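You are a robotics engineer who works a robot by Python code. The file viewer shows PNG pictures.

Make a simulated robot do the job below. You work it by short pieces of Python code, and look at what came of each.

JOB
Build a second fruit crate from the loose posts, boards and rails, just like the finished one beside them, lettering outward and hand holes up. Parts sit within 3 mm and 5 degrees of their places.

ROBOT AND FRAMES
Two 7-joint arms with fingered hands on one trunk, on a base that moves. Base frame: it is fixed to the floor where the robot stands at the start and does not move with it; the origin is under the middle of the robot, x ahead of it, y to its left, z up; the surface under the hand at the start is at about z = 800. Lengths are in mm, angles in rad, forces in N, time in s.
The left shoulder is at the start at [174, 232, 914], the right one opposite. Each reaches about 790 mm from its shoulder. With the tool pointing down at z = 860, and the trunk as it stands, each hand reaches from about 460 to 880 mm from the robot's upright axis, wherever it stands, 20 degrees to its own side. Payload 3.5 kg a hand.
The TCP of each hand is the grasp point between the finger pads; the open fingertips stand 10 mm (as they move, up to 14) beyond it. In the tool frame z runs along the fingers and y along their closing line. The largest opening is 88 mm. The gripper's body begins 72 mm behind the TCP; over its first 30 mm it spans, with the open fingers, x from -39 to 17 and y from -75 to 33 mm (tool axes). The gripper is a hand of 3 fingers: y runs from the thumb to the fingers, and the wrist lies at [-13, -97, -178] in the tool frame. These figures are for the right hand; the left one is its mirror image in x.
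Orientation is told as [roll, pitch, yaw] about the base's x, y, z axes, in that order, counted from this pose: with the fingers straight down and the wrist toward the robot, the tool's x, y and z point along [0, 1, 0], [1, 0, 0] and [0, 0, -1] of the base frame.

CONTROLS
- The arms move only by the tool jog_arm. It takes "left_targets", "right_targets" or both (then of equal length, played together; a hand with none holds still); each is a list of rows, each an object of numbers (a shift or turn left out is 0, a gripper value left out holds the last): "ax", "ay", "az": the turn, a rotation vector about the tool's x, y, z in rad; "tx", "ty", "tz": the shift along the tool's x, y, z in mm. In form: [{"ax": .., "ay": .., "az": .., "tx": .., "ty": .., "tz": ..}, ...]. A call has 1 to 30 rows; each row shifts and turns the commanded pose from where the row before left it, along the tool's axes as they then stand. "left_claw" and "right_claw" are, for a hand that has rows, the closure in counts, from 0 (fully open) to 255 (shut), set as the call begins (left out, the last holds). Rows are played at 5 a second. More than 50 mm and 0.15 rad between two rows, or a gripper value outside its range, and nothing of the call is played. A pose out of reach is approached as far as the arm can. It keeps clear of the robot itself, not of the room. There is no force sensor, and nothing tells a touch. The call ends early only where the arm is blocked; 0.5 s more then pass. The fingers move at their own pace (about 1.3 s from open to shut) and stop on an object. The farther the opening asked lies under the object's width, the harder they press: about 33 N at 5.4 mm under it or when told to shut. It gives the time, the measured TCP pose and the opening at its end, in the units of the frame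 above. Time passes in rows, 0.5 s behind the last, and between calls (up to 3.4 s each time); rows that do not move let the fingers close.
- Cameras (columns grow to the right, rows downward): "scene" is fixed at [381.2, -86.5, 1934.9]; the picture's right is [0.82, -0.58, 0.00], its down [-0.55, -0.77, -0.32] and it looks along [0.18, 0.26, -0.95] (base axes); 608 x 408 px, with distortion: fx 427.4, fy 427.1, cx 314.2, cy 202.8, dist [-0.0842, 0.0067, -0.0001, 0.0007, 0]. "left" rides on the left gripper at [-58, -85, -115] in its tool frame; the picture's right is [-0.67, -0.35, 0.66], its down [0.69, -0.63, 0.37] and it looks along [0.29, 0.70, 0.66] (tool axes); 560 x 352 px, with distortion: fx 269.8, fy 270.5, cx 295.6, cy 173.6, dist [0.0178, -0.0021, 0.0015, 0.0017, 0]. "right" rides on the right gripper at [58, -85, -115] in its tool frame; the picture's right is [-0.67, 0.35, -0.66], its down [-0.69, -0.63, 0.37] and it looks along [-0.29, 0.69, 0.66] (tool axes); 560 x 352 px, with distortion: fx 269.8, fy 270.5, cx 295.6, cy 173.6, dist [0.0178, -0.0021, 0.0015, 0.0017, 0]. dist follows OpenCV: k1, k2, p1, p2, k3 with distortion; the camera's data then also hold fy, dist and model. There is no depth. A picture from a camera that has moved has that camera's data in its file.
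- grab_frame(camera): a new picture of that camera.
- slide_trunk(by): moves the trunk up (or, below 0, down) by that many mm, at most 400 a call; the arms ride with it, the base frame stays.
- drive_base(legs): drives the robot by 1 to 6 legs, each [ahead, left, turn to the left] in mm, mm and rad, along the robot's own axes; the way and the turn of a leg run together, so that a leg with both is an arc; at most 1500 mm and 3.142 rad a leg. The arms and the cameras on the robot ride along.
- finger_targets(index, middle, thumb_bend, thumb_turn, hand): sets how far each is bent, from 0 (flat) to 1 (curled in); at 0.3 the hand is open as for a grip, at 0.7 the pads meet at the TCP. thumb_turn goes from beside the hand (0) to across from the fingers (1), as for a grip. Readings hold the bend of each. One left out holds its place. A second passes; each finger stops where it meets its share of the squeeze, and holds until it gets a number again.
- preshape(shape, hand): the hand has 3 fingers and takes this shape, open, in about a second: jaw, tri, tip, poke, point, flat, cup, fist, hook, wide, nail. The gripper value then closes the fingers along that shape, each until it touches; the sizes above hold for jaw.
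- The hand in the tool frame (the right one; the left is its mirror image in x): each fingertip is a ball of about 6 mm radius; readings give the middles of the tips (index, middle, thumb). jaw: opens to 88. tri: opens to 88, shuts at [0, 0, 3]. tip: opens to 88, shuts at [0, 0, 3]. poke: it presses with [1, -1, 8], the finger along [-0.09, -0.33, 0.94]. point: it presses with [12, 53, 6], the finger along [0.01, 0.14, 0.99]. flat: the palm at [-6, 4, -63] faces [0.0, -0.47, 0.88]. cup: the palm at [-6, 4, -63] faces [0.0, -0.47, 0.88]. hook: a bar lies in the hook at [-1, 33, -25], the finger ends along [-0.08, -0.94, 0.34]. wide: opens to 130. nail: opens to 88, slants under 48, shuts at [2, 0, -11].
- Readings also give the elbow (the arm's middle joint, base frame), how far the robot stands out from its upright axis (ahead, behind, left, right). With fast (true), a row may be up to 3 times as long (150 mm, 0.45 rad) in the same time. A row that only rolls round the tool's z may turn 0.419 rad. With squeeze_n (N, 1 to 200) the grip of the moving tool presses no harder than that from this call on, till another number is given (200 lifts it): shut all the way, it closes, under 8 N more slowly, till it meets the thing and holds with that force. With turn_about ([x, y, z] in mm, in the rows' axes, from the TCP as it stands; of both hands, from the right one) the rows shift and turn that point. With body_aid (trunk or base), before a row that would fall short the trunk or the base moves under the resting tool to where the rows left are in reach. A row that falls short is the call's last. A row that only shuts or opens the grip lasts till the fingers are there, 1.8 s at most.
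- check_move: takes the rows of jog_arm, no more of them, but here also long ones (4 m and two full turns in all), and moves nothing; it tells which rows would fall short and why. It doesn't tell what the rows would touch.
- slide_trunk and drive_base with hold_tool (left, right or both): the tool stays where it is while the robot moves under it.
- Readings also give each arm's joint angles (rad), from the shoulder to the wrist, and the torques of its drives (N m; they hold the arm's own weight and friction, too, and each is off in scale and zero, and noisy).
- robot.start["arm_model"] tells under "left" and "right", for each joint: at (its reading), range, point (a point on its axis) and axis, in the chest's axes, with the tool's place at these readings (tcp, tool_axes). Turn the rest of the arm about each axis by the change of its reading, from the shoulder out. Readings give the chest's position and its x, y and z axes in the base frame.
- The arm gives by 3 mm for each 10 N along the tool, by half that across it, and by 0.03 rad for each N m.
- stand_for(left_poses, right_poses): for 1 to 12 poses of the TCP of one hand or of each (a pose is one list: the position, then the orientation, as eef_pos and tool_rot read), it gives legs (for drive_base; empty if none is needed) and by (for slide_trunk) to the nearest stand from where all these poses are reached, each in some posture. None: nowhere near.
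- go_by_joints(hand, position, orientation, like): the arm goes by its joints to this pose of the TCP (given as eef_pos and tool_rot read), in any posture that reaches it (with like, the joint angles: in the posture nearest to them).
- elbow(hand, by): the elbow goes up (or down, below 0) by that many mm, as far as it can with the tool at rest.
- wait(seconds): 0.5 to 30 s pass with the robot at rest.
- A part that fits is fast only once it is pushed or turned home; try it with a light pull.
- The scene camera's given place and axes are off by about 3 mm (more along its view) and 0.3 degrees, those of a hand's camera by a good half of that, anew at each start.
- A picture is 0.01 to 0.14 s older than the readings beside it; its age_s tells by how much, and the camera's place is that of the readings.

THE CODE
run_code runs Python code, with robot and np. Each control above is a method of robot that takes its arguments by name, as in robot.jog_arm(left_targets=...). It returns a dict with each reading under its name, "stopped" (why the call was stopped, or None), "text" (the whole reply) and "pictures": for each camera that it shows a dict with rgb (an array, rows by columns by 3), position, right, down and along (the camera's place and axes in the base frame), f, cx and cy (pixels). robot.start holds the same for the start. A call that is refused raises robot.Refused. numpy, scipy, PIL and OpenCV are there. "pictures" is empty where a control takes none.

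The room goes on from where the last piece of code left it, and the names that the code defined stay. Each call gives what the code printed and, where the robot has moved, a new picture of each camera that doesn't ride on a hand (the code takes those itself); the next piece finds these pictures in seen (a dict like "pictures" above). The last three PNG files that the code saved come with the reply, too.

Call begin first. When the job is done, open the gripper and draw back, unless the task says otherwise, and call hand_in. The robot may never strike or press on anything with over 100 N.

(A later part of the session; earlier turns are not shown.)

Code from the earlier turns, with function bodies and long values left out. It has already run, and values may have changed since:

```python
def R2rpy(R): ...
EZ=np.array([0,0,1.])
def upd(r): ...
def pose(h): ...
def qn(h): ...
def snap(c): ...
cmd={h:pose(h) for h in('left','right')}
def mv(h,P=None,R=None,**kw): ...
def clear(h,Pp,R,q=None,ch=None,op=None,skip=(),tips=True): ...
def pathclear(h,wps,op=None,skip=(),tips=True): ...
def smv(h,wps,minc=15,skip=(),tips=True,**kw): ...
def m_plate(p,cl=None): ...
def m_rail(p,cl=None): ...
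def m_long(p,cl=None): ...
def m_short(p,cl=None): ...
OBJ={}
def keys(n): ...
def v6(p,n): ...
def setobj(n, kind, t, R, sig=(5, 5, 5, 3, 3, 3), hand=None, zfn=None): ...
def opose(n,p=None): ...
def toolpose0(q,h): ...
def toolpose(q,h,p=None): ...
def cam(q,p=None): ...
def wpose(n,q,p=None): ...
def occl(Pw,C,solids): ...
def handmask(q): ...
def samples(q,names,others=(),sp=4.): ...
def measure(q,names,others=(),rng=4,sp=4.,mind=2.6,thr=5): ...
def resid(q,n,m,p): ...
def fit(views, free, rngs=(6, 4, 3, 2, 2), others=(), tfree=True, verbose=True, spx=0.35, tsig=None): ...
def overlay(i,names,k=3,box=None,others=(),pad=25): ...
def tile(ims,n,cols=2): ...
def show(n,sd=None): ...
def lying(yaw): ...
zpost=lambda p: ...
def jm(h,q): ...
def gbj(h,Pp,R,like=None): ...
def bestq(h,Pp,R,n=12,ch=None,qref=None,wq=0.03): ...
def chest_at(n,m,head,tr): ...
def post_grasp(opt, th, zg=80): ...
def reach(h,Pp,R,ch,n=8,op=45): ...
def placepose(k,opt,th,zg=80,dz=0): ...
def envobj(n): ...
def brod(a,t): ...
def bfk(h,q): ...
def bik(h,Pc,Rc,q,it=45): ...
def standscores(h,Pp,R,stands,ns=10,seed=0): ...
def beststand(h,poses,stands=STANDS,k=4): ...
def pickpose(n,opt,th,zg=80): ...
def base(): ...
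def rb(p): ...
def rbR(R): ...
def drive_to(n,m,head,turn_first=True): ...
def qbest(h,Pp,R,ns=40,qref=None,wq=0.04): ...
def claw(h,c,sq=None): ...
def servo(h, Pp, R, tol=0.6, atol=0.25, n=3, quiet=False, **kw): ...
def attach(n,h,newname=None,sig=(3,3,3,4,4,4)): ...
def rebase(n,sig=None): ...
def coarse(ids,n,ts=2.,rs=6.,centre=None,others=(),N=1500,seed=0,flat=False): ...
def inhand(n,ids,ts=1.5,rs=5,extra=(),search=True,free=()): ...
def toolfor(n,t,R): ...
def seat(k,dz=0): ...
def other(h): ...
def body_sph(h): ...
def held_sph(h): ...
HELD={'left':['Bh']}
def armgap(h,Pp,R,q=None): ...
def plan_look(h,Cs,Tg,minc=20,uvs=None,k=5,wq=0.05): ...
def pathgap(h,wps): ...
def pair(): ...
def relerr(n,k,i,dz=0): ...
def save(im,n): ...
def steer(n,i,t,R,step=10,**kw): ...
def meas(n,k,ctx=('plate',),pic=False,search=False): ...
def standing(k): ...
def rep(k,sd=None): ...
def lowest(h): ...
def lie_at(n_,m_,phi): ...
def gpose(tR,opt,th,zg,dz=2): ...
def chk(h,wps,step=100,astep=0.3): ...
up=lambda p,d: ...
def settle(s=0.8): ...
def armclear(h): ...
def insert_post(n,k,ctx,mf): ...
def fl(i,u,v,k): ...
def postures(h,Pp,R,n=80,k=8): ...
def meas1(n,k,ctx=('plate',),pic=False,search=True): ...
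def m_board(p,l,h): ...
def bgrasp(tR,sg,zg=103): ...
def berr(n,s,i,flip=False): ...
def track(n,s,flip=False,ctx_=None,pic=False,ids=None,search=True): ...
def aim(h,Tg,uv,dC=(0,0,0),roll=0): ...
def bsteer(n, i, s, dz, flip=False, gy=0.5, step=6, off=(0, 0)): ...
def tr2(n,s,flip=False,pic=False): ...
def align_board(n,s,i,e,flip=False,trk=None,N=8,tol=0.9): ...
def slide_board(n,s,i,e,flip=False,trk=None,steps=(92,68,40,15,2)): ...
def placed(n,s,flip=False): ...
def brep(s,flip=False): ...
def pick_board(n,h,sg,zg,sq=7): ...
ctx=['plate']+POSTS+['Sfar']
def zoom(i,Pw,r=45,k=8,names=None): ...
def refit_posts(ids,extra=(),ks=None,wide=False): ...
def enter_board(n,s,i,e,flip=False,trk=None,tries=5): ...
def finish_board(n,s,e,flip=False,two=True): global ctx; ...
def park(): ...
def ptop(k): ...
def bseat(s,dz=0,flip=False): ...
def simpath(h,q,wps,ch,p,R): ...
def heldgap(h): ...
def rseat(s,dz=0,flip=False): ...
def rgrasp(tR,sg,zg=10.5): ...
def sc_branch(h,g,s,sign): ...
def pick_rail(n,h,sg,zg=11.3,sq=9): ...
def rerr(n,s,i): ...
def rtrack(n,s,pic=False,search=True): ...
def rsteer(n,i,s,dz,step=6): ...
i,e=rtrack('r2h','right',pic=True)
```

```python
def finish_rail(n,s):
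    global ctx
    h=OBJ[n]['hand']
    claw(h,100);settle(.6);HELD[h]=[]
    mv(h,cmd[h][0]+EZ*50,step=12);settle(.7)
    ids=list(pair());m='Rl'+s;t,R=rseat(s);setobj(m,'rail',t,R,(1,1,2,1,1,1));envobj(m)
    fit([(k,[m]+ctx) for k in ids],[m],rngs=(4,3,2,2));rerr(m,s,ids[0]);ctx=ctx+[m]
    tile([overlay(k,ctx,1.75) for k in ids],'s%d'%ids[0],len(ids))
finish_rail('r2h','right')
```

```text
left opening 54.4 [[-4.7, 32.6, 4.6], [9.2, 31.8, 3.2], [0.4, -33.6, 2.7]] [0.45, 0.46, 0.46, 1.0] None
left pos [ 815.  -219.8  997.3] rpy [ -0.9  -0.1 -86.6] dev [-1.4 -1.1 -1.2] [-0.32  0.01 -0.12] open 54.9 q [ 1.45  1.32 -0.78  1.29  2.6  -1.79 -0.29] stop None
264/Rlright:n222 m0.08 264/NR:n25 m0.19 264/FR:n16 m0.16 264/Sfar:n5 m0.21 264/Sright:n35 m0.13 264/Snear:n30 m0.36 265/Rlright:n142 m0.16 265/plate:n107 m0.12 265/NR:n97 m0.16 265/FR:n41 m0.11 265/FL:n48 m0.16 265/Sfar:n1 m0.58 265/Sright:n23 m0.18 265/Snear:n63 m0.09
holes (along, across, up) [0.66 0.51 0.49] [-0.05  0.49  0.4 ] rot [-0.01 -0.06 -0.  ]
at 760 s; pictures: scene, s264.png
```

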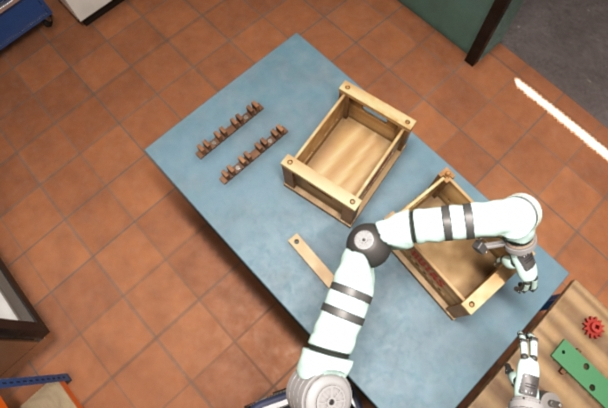

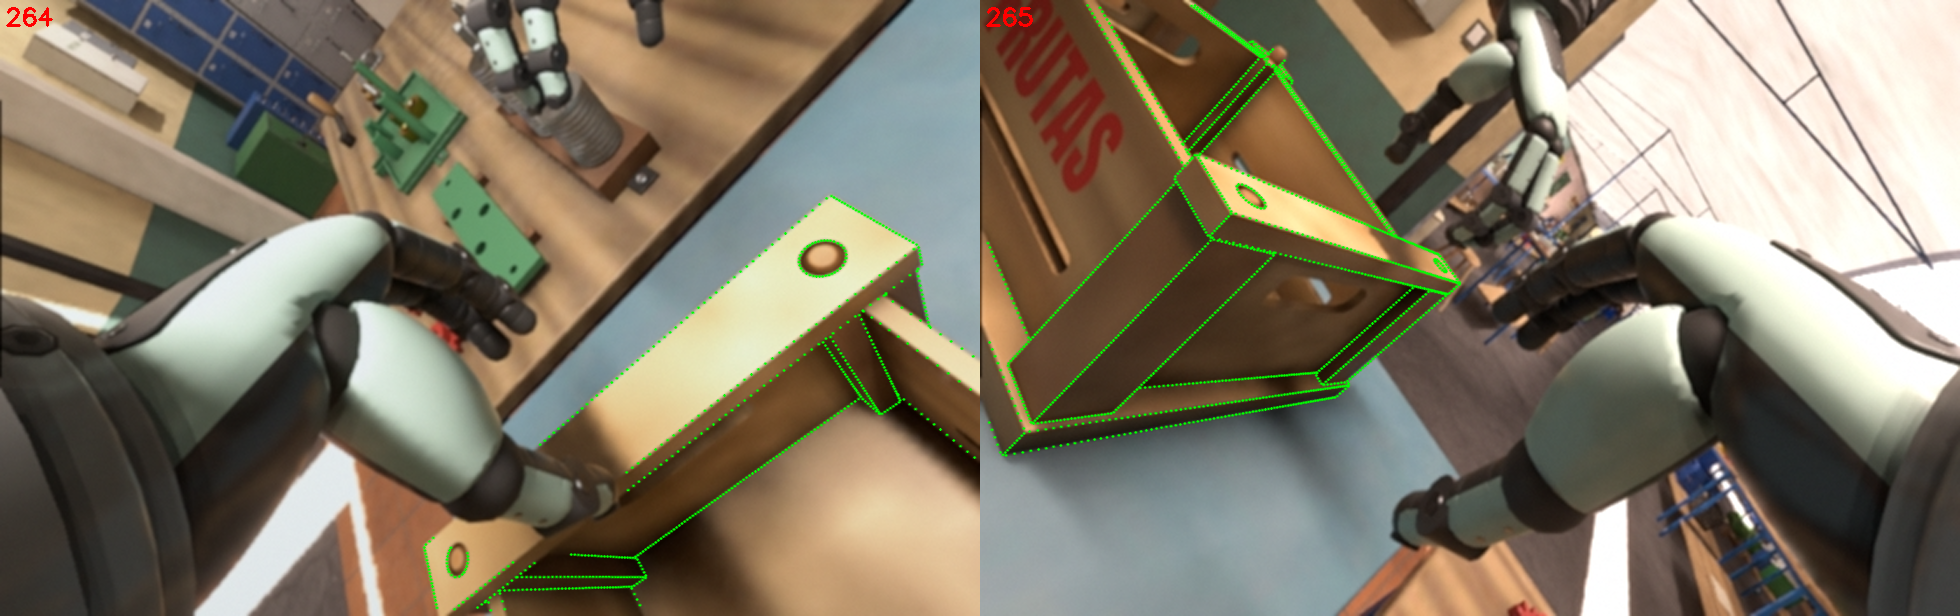

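```python
park()
drive_to(50,-380,-25)
drive_to(50,-310,0)
drive_to(-5,-310,18)
g=rgrasp(opose('r1'),-1)
print(sc_branch('left',g,None,-1))
wps=[up(g,270),up(g,150)];print(chk('left',wps),pathclear('left',wps),pathgap('left',wps))
```

```text
right pos [ 550.5 -746.2 1139.1] rpy [0.1 9.8 3.7] dev [ 2.6 -0.7 -0.9] [ 0.13 -0.2   0.32] open 66.8 q [ 1.71  1.37 -0.56  1.77  2.57 -2.34  1.39] stop None
left pos [ 791.7 -202.4 1120.5] rpy [ -0.1  -0.4 -16.4] dev [-1.6  0.6  0.5] [-0.22 -0.35  0.17] open 54.9 q [ 1.88  1.56 -1.02  1.7   2.11 -1.78  1.18] stop None
1096 1075
base n,m,head 53.6 -375.9 -24.6 chest [150.3, -382.1, 1061.1] out [618.0, 259.0, 551.0, 539.0]
base n,m,head 43.2 -314.6 0.8 chest [137.2, -296.0, 1061.8] out [618.0, 252.0, 551.0, 539.0]
base n,m,head -4.2 -308.8 18.1 chest [84.3, -285.7, 1060.6] out [618.0, 254.0, 551.0, 539.0]
(np.float64(0.7), array([ 0.95,  0.66, -0.5 ,  1.82,  1.19, -1.72,  1.  ]), array([156., 163., 884.]))
every row is in reach (5 rows) (np.float64(88.5), 'crate', 4) 305
at 777 s; pictures: scene
```

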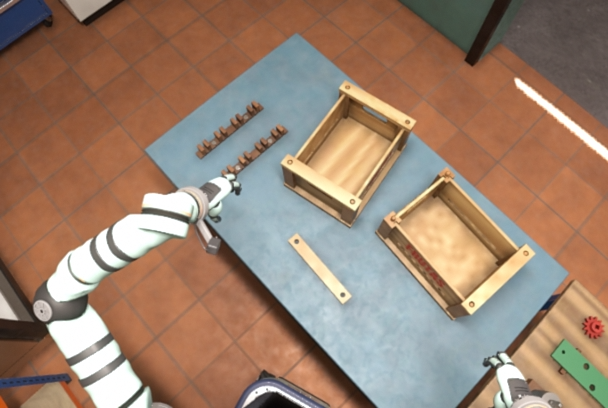

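```python
claw('left',108)
smv('left',wps,step=30,minc=20);settle(.6);print(armclear('left'));i0=snap('left')['id']
smv('left',[up(g,60)],step=20,minc=12);settle(.6);print(armclear('left'));i1=snap('left')['id']
rebase('r1',(3,3,.3,.2,.2,2))
sd=fit([(i0,['r1']+ctx),(i1,['r1']+ctx)],['r1'],rngs=(4,3,2,2));show('r1',sd)
tile([overlay(k,['r1']+ctx,1.75) for k in(i0,i1)],'s%d'%i1,2)
```

```text
left opening 47.3 [[-4.6, 30.2, 2.2], [9.6, 30.2, 2.9], [0.0, -29.0, 3.1]] [0.48, 0.48, 0.48, 1.0] None
left pos [505.9  69.2 961.4] rpy [-0.2  0.   4.9] dev [0.1 1.8 0.9] [-0.17 -0.01 -0.07] open 50.1 q [ 1.65  1.13 -1.06  1.86  1.68 -1.47  1.22] stop None
(241, 'crate', 12)
left pos [505.5  67.9 871.2] rpy [-0.2  0.1  4.9] dev [-0.3  0.5  0.7] [-0.18  0.1  -0.07] open 50.1 q [ 1.46  1.08 -1.11  1.9   1.42 -1.33  1.23] stop None
(194, 'crate', 12)
266/r1:n215 m0.07 266/plate:n103 m0.09 266/FL:n43 m0.20 266/NL:n78 m0.17 266/Sleft:n15 m0.13 266/Snear:n85 m0.11 267/r1:n227 m0.05 267/plate:n67 m0.13 267/NL:n85 m0.20 267/Snear:n28 m0.06
r1 t [505.79  67.52 800.48] x [-0.088, 0.996, 0.002] z [0.001, -0.001, 1.0] yaw 95.04 d [-0.04  0.1   0.47  0.09  0.08  0.04] sd [0.18 0.16 0.17 0.12 0.16 0.06]
at 783 s; pictures: scene, s267.png
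```

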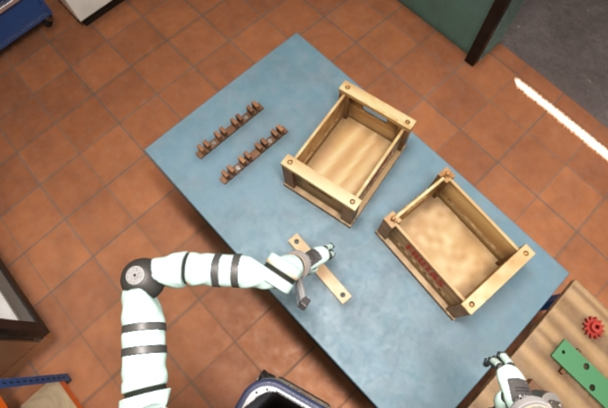

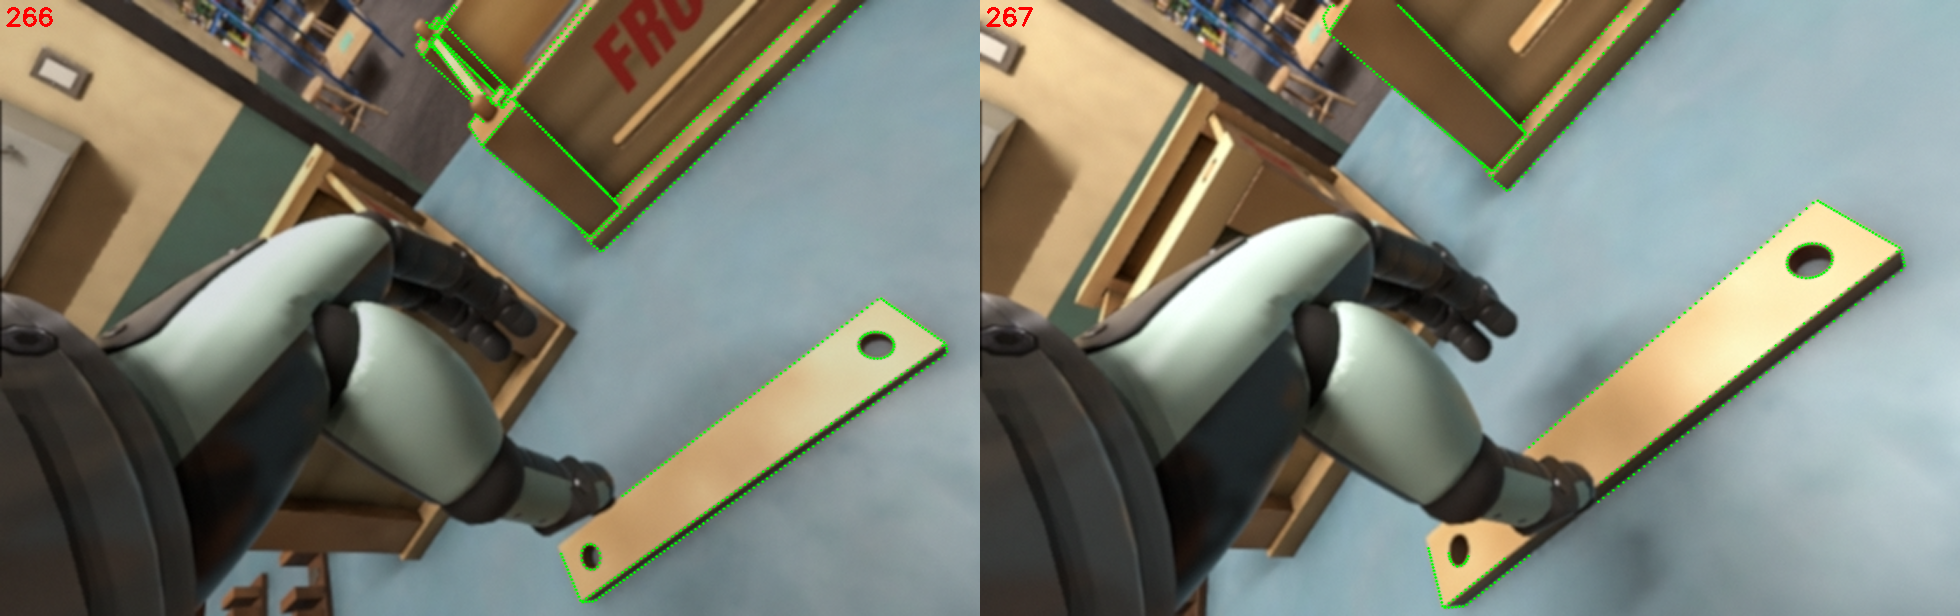

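```python
pick_rail('r1','left',-1)
```

```text
servo err [1.5 0.4 0.6] [0.11 0.07 0.29]
above grip [ 1.31 -1.52  4.7 ]
at grip [ 1.61 -1.82  0.9 ] (137, 'table', 12)
left opening 26.5 [[-4.5, 18.4, 3.0], [9.5, 18.0, 3.8], [-0.3, -21.8, 3.0]] [0.59, 0.59, 0.57, 1.0] None
26.5 [[-4.5, 18.4, 3.0], [9.5, 18.0, 3.8], [-0.2, -22.1, 1.9]]
268/r1h:n223 m0.09
r1h t [ 0.71 -1.11 10.63] x [1.0, -0.012, 0.005] z [0.005, -0.002, -1.0] yaw -0.70 d [-0.07 -0.09 -0.04  0.45  0.03 -0.03] sd [0.09 0.09 0.09 0.21 0.09 0.06]
26.5 [[-4.5, 18.4, 3.0], [9.5, 18.0, 3.8], [-0.2, -22.1, 1.9]]
at 795 s; pictures: scene, l268.png
```

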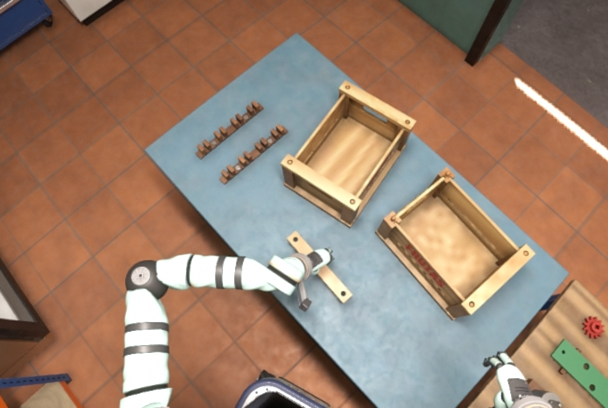

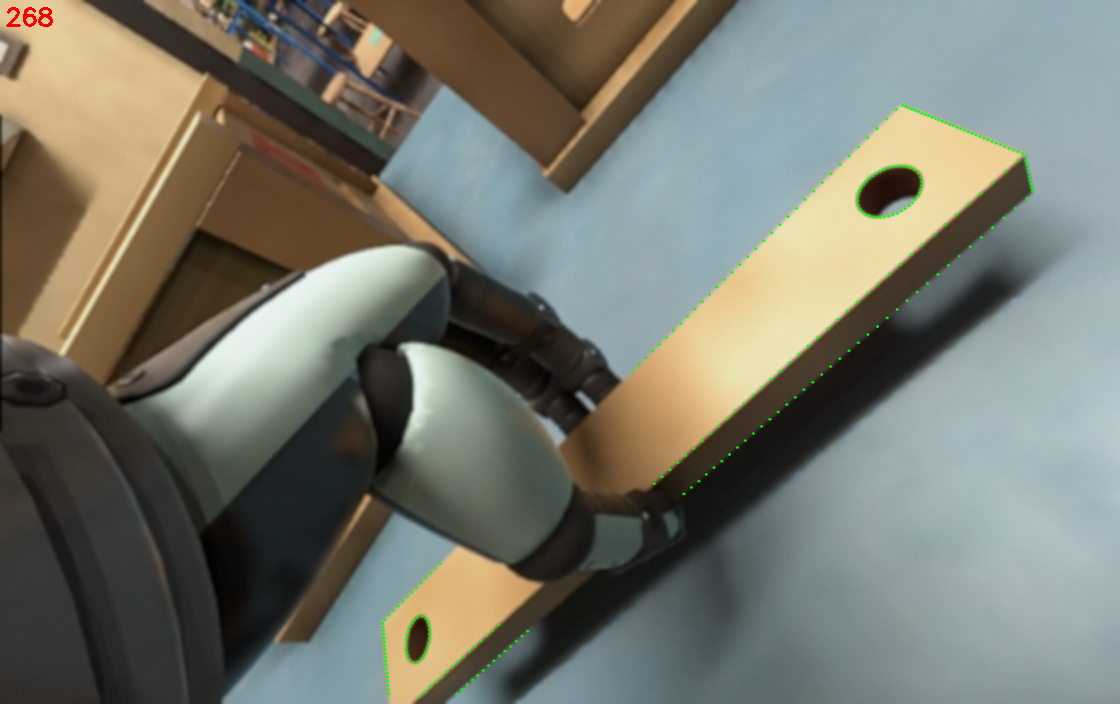

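```python
p,R=cmd['left']
mv('left',np.r_[p[:2],1085.],step=20);settle(.4)
print(lowest('left'),lowest('right'),armclear('left'),armclear('right'))
drive_to(45,-135,0)
drive_to(110,-135,-25)
a=snap('left');rebase('r1h',(2,2,2,3,3,3));inhand('r1h',[a['id']],rs=2,ts=1)
P1,R1=toolfor('r1h',*rseat('left',70));print(P1,np.degrees(R2rpy(R1)),cmd['left'][0],np.degrees(R2rpy(cmd['left'][1])))
wps=[(np.r_[P1[:2],1070.],R1),(P1,R1)]
print(chk('left',wps,step=30,astep=0.1),pathclear('left',wps),pathgap('left',wps),armclear('left'))
```

```text
left pos [ 506.8   64.8 1084.2] rpy [-0.1  0.2  4.9] dev [-0.4 -1.3 -0.8] [ 0.1   0.18 -0.11] open 26.2 q [ 1.91  1.1  -1.02  1.68  2.   -1.7   1.19] stop None
1058 1077 (330, 'crate', 12) (214, 'stuff', 4)
base n,m,head 46.9 -137.2 0.2 chest [111.8, -123.3, 1061.8] out [636.0, 257.0, 466.0, 540.0]
base n,m,head 105.9 -133.2 -25.9 chest [173.8, -134.3, 1060.5] out [637.0, 260.0, 466.0, 540.0]
269/r1h:n222 m0.10
r1h t [ 1.13 -1.21 10.4 ] x [1.0, -0.004, -0.007] z [-0.007, 0.002, -1.0] yaw -0.24 d [ 0.12 -0.17 -0.06  0.54 -0.06 -0.01] sd [0.08 0.08 0.09 0.21 0.08 0.06]
[ 798.76   46.9  1017.86] [ -0.37  -0.11 -86.75] [ 722.  -172.5 1084.5] [ -0.11   0.17 -39.02]
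every row is in reach (11 rows) (np.float64(70.7), 'Sleft', 1) 334 (150, 'crate', 4)
at 807 s; pictures: scene
```

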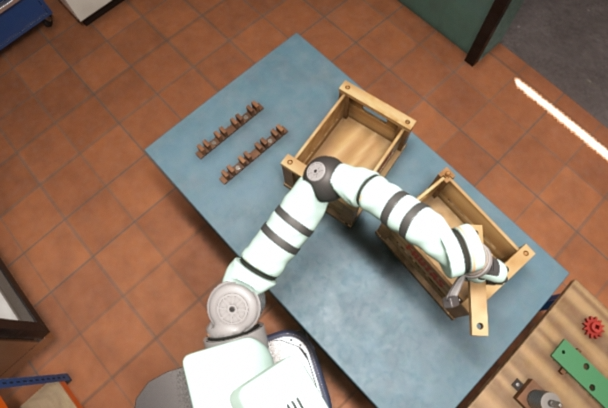

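```python
smv('left',wps[:1],step=25,astep=0.09,minc=30);print(armclear('left'))
if armclear('left')[0]<140:
    r=upd(robot.elbow(hand='left',by=40));print(r['stopped'],armclear('left'),qn('left'))
smv('left',wps[1:],step=20,minc=30);settle(.6);print(armclear('left'))
a=snap('left');save(overlay(a['id'],['r1h']+ctx,2),'l%d'%a['id'])
Tg=np.array([760,45,945.])
Cs=[[x,y,z] for x in(550,590) for y in(-60,-100,-140) for z in(1020,1060)]
out=plan_look('right',Cs,Tg,minc=35,uvs=[(190,130),(150,160)],k=12)
```

```text
left pos [ 795.7   47.8 1072.5] rpy [ -0.3  -0.2 -86.6] dev [-3.1  0.9  2.5] [-0.12 -0.1   0.12] open 27.0 q [ 1.62  1.29 -0.72  1.05  2.72 -2.12 -0.17] stop None
(108, 'crate', 4)
None (135, 'crate', 4) [ 1.67  1.33 -0.94  1.05  2.76 -1.97 -0.31]
left pos [ 797.    45.9 1019. ] rpy [ -0.3  -0.1 -86.6] dev [-1.8 -1.   1.1] [-0.   -0.09  0.12] open 27.0 q [ 1.51  1.34 -0.87  1.15  2.68 -1.84 -0.38] stop None
(106, 'crate', 4)
0.44 [680. -87. 978.] [ 19. -24.  13.] [ 1.51  0.29 -0.93  1.69  0.9  -1.29  1.5 ] [ 550. -100. 1060.] (190, 130) (np.float64(43.0), 'Snear') 89
0.44 [680. -87. 978.] [ 19. -24.  13.] [ 1.52  0.3  -0.94  1.69  0.91 -1.28  1.51] [ 550. -100. 1060.] (190, 130) (np.float64(43.0), 'Snear') 89
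0.44 [ 681. -110.  984.] [ 18. -26.  21.] [ 1.38  0.3  -0.77  1.71  0.98 -1.22  1.16] [ 550. -140. 1060.] (190, 130) (np.float64(50.3), 'Snear') 106
0.44 [691. -86. 999.] [ -1. -28.  30.] [ 1.6   0.29 -0.95  1.64  0.92 -1.26  1.19] [ 550. -100. 1060.] (190, 130) (np.float64(57.4), 'Snear') 78
0.43 [ 688. -115.  995.] [ 27. -32.  10.] [ 1.32  0.3  -0.76  1.77  0.76 -1.16  1.34] [ 550. -140. 1060.] (150, 160) (np.float64(59.8), 'Snear') 118
0.43 [ 696.  -89. 1012.] [  8. -36.  21.] [ 1.53  0.29 -0.92  1.7   0.7  -1.22  1.37] [ 550. -100. 1060.] (150, 160) (np.float64(58.9), 'Snear') 89
0.43 [ 696.  -89. 1012.] [  8. -36.  21.] [ 1.52  0.29 -0.91  1.7   0.7  -1.22  1.36] [ 550. -100. 1060.] (150, 160) (np.float64(58.9), 'Snear') 89
0.43 [ 696.  -89. 1012.] [  8. -36.  21.] [ 1.52  0.28 -0.91  1.7   0.7  -1.22  1.35] [ 550. -100. 1060.] (150, 160) (np.float64(58.9), 'Snear') 89
0.43 [689. -67. 993.] [  1. -26.  20.] [ 1.76  0.26 -1.11  1.59  0.94 -1.37  1.53] [ 550.  -60. 1060.] (190, 130) (np.float64(57.7), 'Snear') 65
0.43 [689. -67. 993.] [  1. -26.  20.] [ 1.78  0.28 -1.14  1.59  0.94 -1.35  1.55] [ 550.  -60. 1060.] (190, 130) (np.float64(57.7), 'Snear') 65
0.42 [677. -66. 973.] [ 20. -22.   4.] [ 1.66  0.26 -1.09  1.65  0.91 -1.41  1.86] [ 550.  -60. 1060.] (190, 130) (np.float64(35.6), 'Snear') 76
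0.42 [ 691. -108. 1006.] [ -2. -30.  38.] [ 1.47  0.3  -0.78  1.68  0.99 -1.21  0.86] [ 550. -140. 1060.] (190, 130) (np.float64(59.7), 'Snear') 96
at 812 s; pictures: scene, l270.png
```

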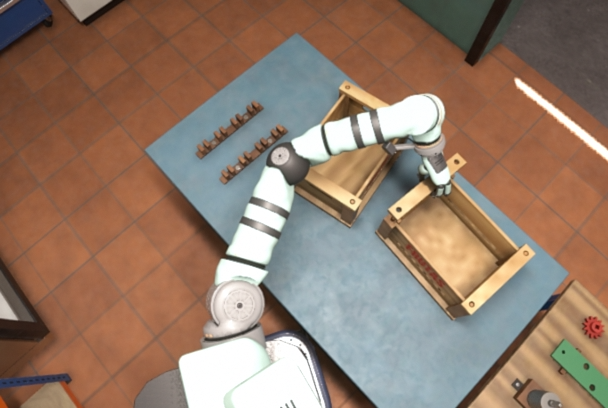

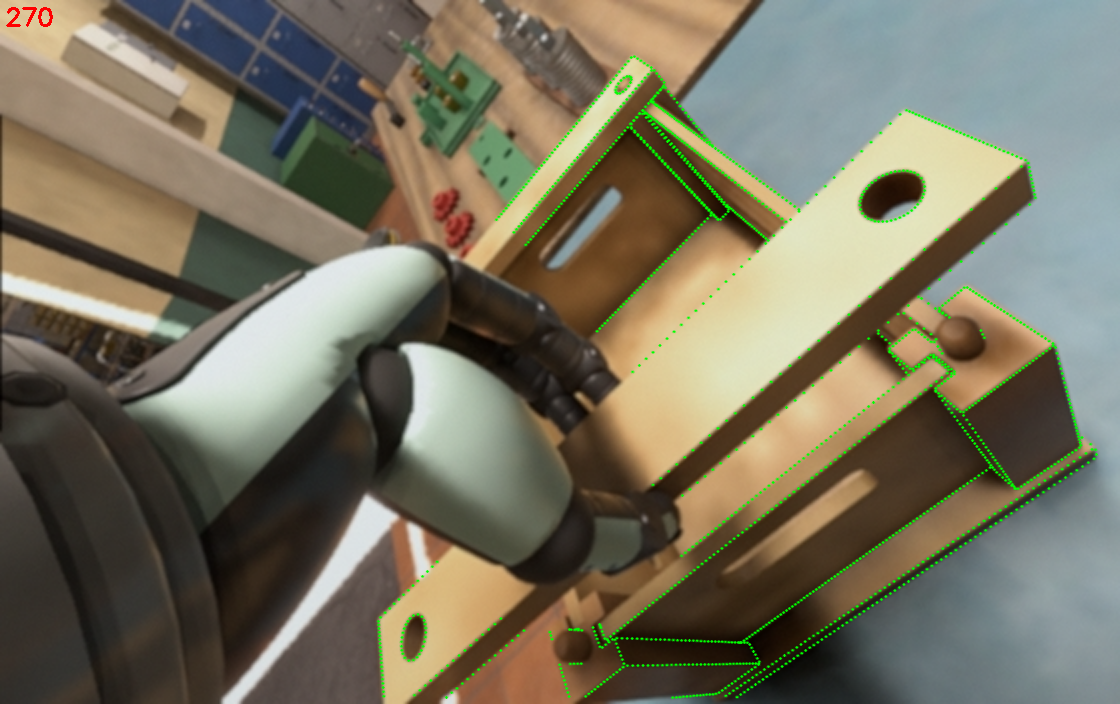

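```python
o=out[3];wps=[(o[1]+np.array([-30,-60,100.]),o[2]),(o[1],o[2])]
print(chk('right',wps,step=40,astep=0.14),pathclear('right',wps),pathgap('right',wps))
assert pathgap('right',wps)>40
smv('right',wps[:1],step=35,astep=0.13,minc=25);print(armclear('right'))
assert armclear('right')[0]>90
smv('right',[(o[1]+np.array([-12,-24,40.]),o[2])],step=30,minc=25);print(armclear('right'))
assert armclear('right')[0]>60
smv('right',wps[1:],step=30,minc=25);settle(.7);print(armclear('right'))
ids=list(pair());rebase('r1h',(2,2,2,2,2,2));refit_posts(ids,extra=['r1h'])
i,e=rtrack('r1h','left',pic=True)
```

```text
every row is in reach (15 rows) (np.float64(57.4), 'Snear', 2) 78
right pos [ 661.9 -142.6 1100.9] rpy [ -0.8 -28.2  30.1] dev [0.5 3.7 1.4] [-0.12 -0.14 -0.01] open 66.8 q [ 1.61  0.29 -0.54  1.8   1.23 -1.74  1.12] stop None
(162, 'bench2', 4)
right pos [ 677.7 -108.2 1040.8] rpy [ -0.9 -28.   30.2] dev [-1.7  2.1  1.3] [-0.25 -0.01  0.02] open 66.8 q [ 1.53  0.21 -0.66  1.75  1.03 -1.58  1.08] stop None
(132, 'table', 4)
right pos [ 691.4  -84.5 1000.4] rpy [ -1.  -28.   30.1] dev [-0.   1.8  0.9] [-0.33 -0.06 -0.09] open 66.8 q [ 1.54  0.21 -0.81  1.67  0.92 -1.41  1.11] stop None
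(132, 'table', 4)
271/r1h:n215 m0.13 271/plate:n97 m0.12 271/NR:n3 m0.11 271/FL:n52 m0.11 271/NL:n68 m0.07 271/Sright:n20 m0.08 271/Sleft:n121 m0.12 271/Snear:n56 m0.15 271/Rlright:n61 m0.17 272/r1h:n93 m0.24 272/plate:n71 m0.08 272/FR:n17 m0.30 272/FL:n29 m0.30 272/NL:n142 m0.17 272/Sfar:n25 m0.06 272/Sleft:n46 m0.09 272/Snear:n119 m0.08 272/Rlright:n75 m0.16
NR base off [ 0.03 -0.05  0.08] top off [-0.46 -0.04  0.07] rot [-0.   -0.23 -0.23]
FR base off [0.19 0.38 0.12] top off [0.24 0.42 0.12] rot [-0.02  0.03 -0.7 ]
FL base off [-0.15  0.11  0.59] top off [-0.11 -0.18  0.59] rot [ 0.14  0.02 -0.75]
NL base off [-0.48 -0.26  0.31] top off [-0.41 -0.47  0.31] rot [0.1  0.03 0.04]
[273, 274] t=818.3 n 214 res 0.13 in hand [ 1.1 -1.3 10.5] [ 0.2   0.11 -1.13] 27.3 | holes (along, across, up) [-1.82 -2.26 70.96] [-2.16  1.5  70.5 ] rot [-0.2   0.05  1.16]
at 818 s; pictures: scene, s273.png
```

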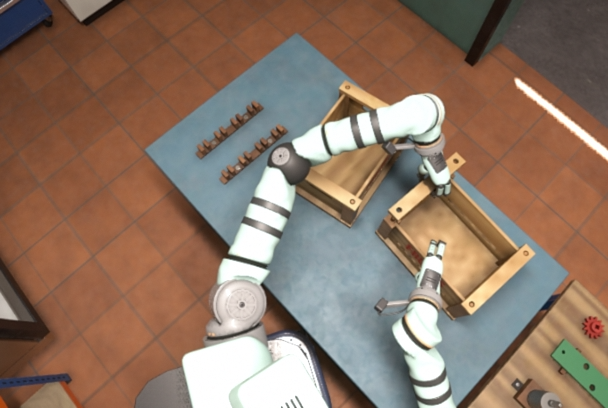

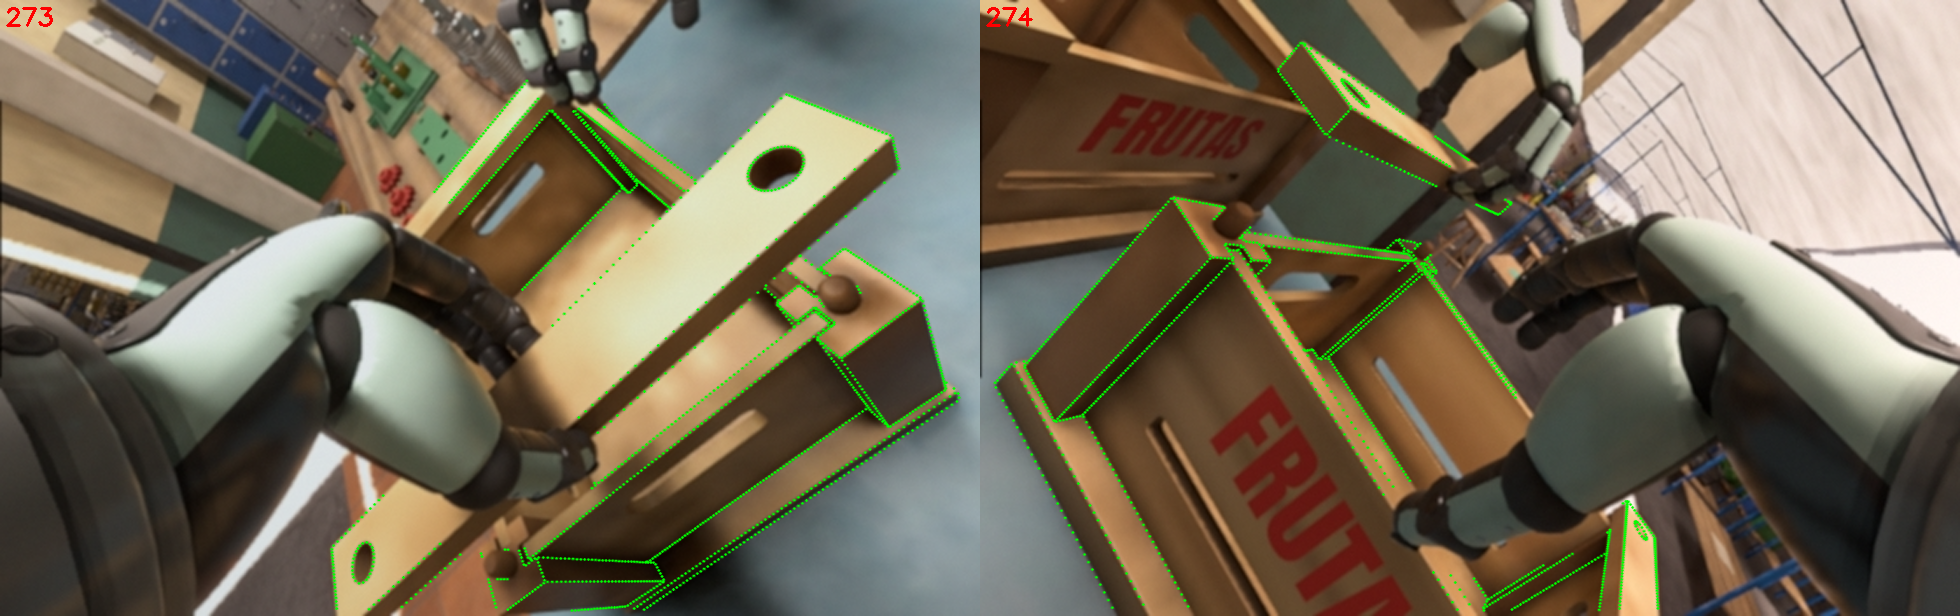

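```python
rsteer('r1h',i,'left',38,step=10);settle(.6);i,e=rtrack('r1h','left');print(armclear('left'))
rsteer('r1h',i,'left',25);settle(.6);i,e=rtrack('r1h','left')
rsteer('r1h',i,'left',17.5);settle(.6);i,e=rtrack('r1h','left',pic=True)
print(armclear('left'),armgap('left',*pose('left'),qn('left')),clear('left',*pose('left'),skip=('Sleft','NL','FL')))
```

```text
[275, 276] t=820.5 n 220 res 0.10 in hand [ 1.4 -1.3 10.5] [-0.01 -0.1   0.28] 26.7 | holes (along, across, up) [ 0.87  0.97 38.77] [ 0.52 -3.17 38.07] rot [-0.02  0.13 -1.28]
(83, 'crate', 4)
[277, 278] t=822.1 n 213 res 0.08 in hand [ 1.  -1.3 10.8] [-0.74 -0.1  -0.77] 25.7 | holes (along, across, up) [-0.42  0.19 25.12] [-0.75  2.22 23.8 ] rot [-0.79  0.31  0.63]
[279, 280] t=823.4 n 208 res 0.07 in hand [ 1.  -1.2 10.8] [-0.85 -0.1  -0.8 ] 25.6 | holes (along, across, up) [ 0.69 -0.26 17.05] [ 0.37  0.23 17.15] rot [-0.28 -0.12  0.15]
(75, 'crate', 4) 88.03500032823072 (np.float64(76.5), 'Sfar', 1)
at 823 s; pictures: scene, s279.png
```

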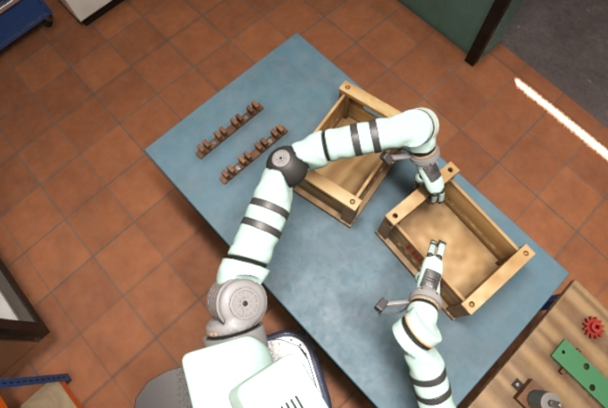

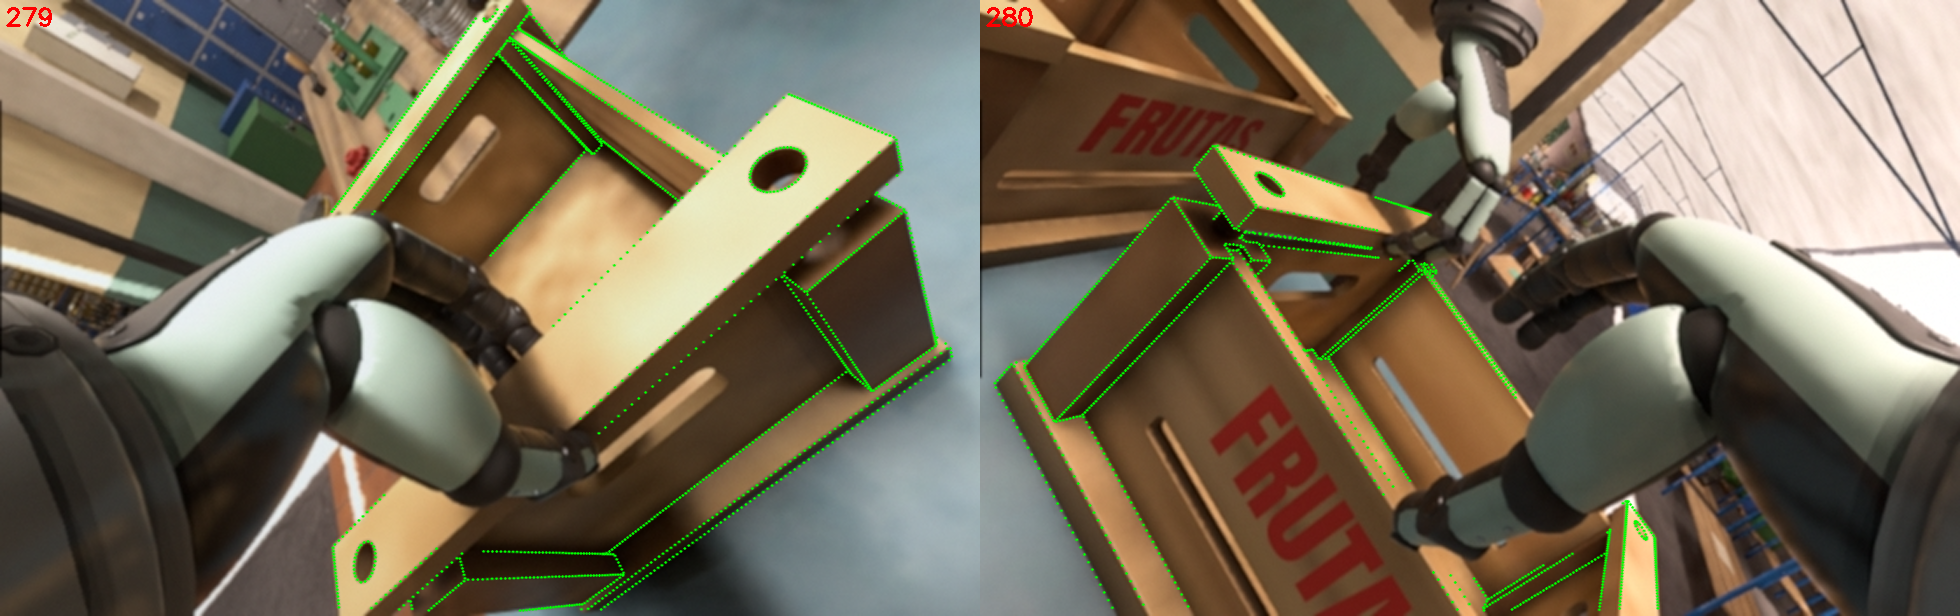

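```python
i,e=rtrack('r1h','left')
if np.abs(e[:,:2]).max()<1.1:
    mv('left',cmd['left'][0]-EZ*(e[:,2].mean()-8),step=3,quiet=True);settle(.6);i,e=rtrack('r1h','left',pic=True)
```

```text
[281, 282] t=823.4 n 210 res 0.08 in hand [ 1.  -1.2 10.8] [-0.85 -0.1  -0.8 ] 25.6 | holes (along, across, up) [ 0.68 -0.26 17.05] [ 0.37  0.23 17.16] rot [-0.28 -0.12  0.15]
[283, 284] t=825.1 n 203 res 0.09 in hand [ 0.6 -0.7 10.7] [-0.56 -0.24 -0.36] 26.3 | holes (along, across, up) [-0.08 -0.43  7.81] [-0.39 -1.26  7.56] rot [ 0.06 -0.01 -0.25]
at 825 s; pictures: scene, s283.png
```

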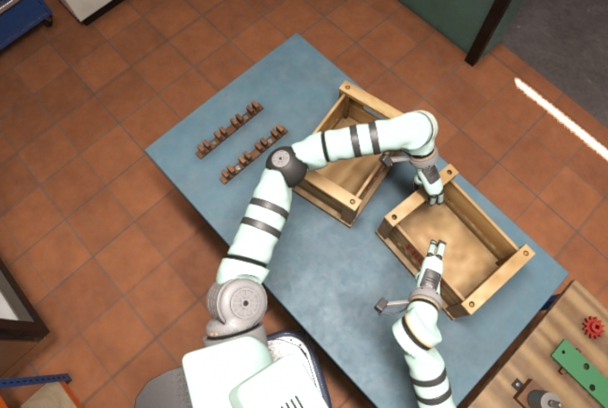

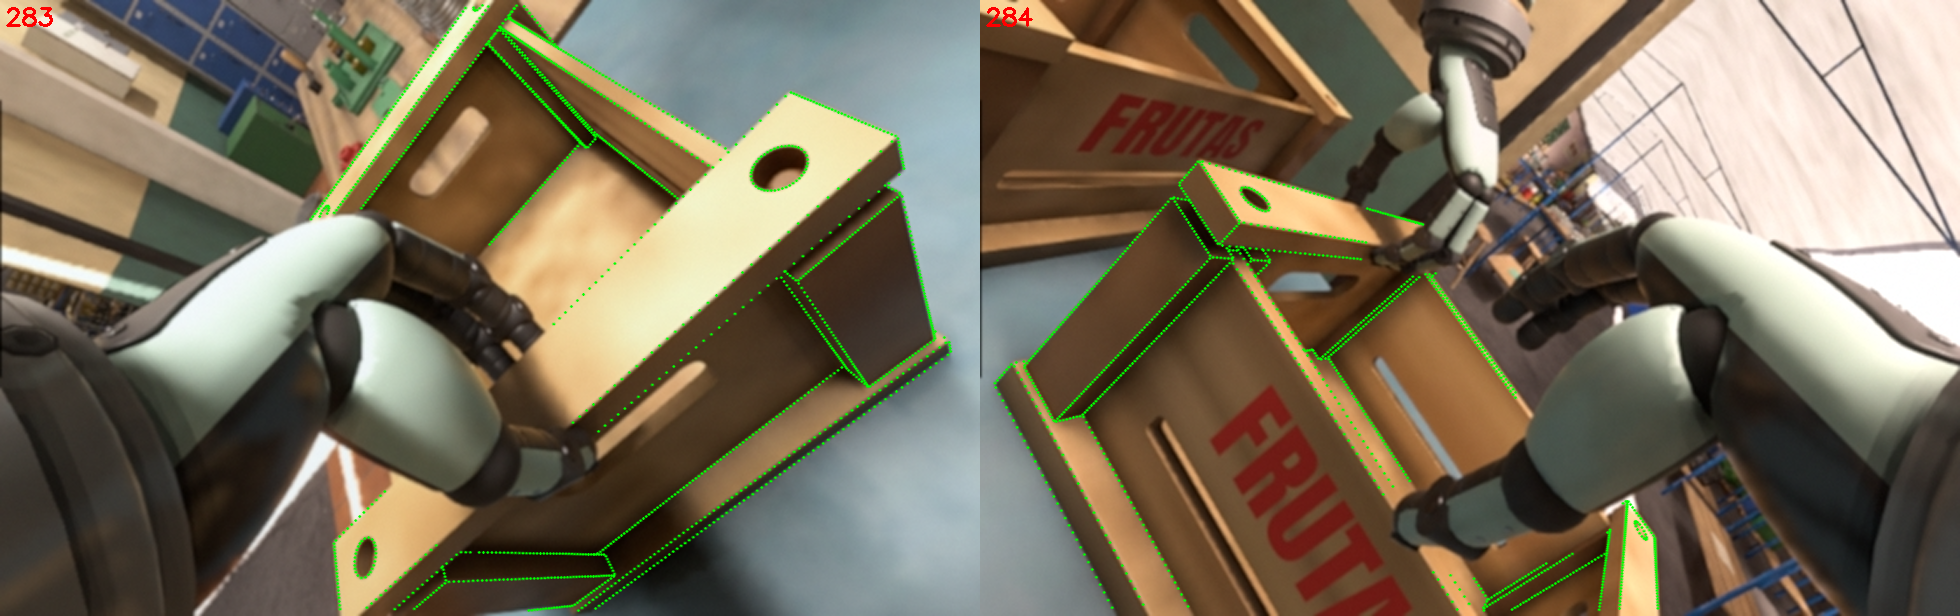

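```python
rsteer('r1h',i,'left',-1.2,step=3);settle(.6);i,e=rtrack('r1h','left',pic=True)
print(pose('left')[0]-cmd['left'][0],armclear('left'))
```

```text
[285, 286] t=826.6 n 211 res 0.10 in hand [ 0.8 -1.  10.1] [-0.48 -0.24 -0.36] 26.9 | holes (along, across, up) [-0.07 -0.41  0.64] [-0.38 -1.13  0.55] rot [ 0.05 -0.06 -0.22]
[-1.41 -4.16  1.14] (67, 'crate', 4)
at 827 s; pictures: scene, s285.png
```

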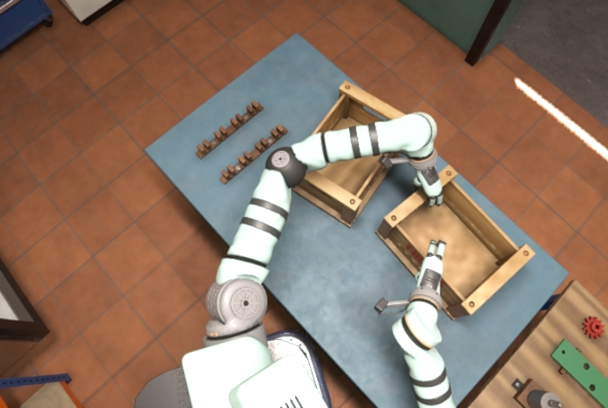

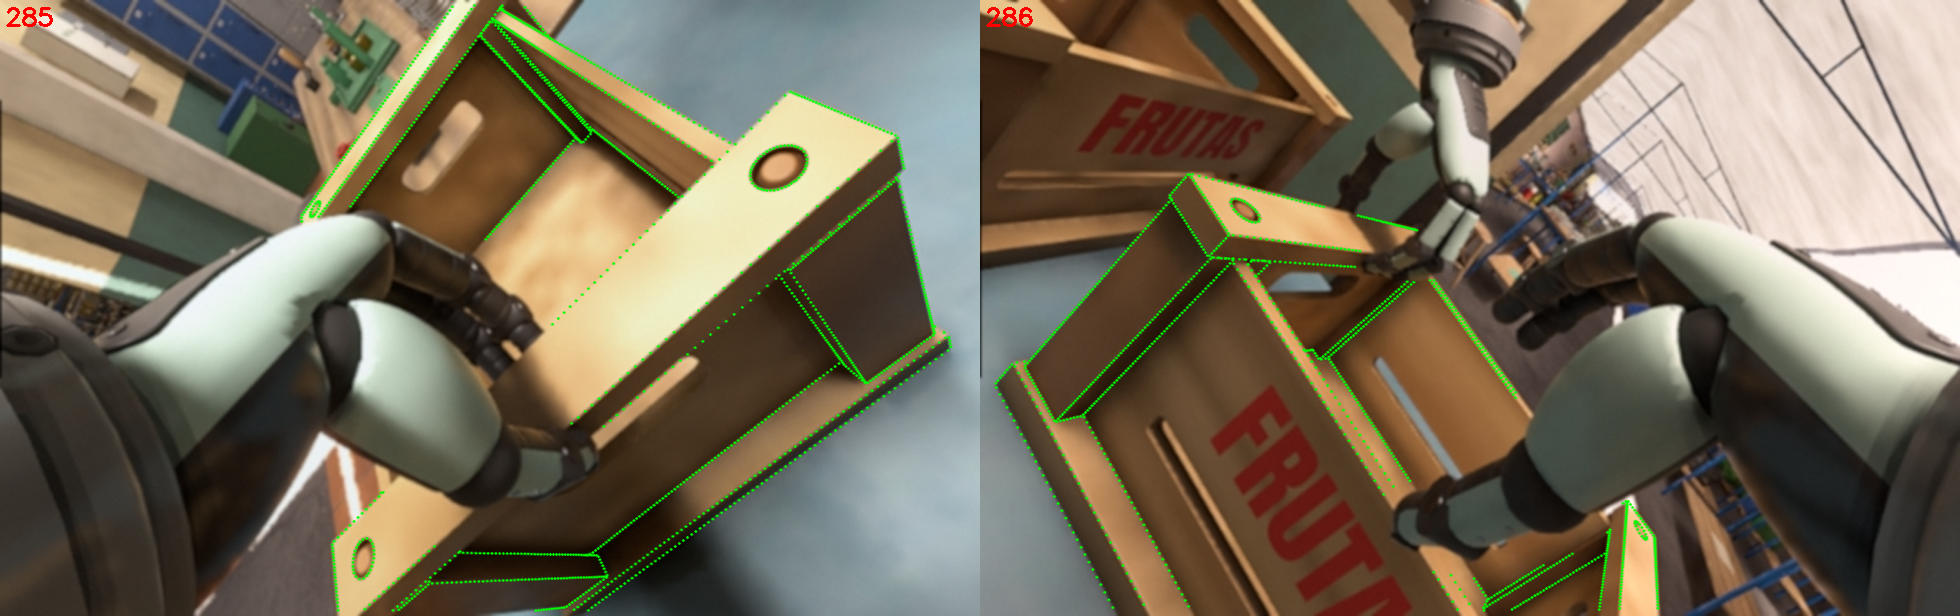

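```python
finish_rail('r1h','left')
```

```text
left opening 54.6 [[-5.5, 32.7, 2.8], [9.8, 32.4, 2.9], [0.4, -34.6, 2.3]] [0.46, 0.46, 0.45, 1.0] None
left pos [798.2  45.5 997.1] rpy [  0.2   0.7 -87.2] dev [-2.5 -2.5  0.3] [-0.09 -0.08 -0.2 ] open 54.9 q [ 1.47  1.34 -0.82  1.18  2.64 -1.84 -0.39] stop None
287/Rlleft:n186 m0.08 287/plate:n103 m0.12 287/NR:n7 m0.14 287/FL:n37 m0.13 287/NL:n32 m0.11 287/Sfar:n12 m0.23 287/Sright:n19 m0.12 287/Sleft:n38 m0.17 287/Snear:n99 m0.17 287/Rlright:n68 m0.15 288/Rlleft:n130 m0.16 288/plate:n71 m0.08 288/FR:n14 m0.21 288/FL:n6 m0.24 288/NL:n102 m0.12 288/Sfar:n26 m0.07 288/Snear:n115 m0.07 288/Rlright:n77 m0.13
holes (along, across, up) [ 0.19 -0.23  0.61] [-0.12 -0.68  0.44] rot [ 0.01 -0.04 -0.14]
at 831 s; pictures: scene, s287.png
```

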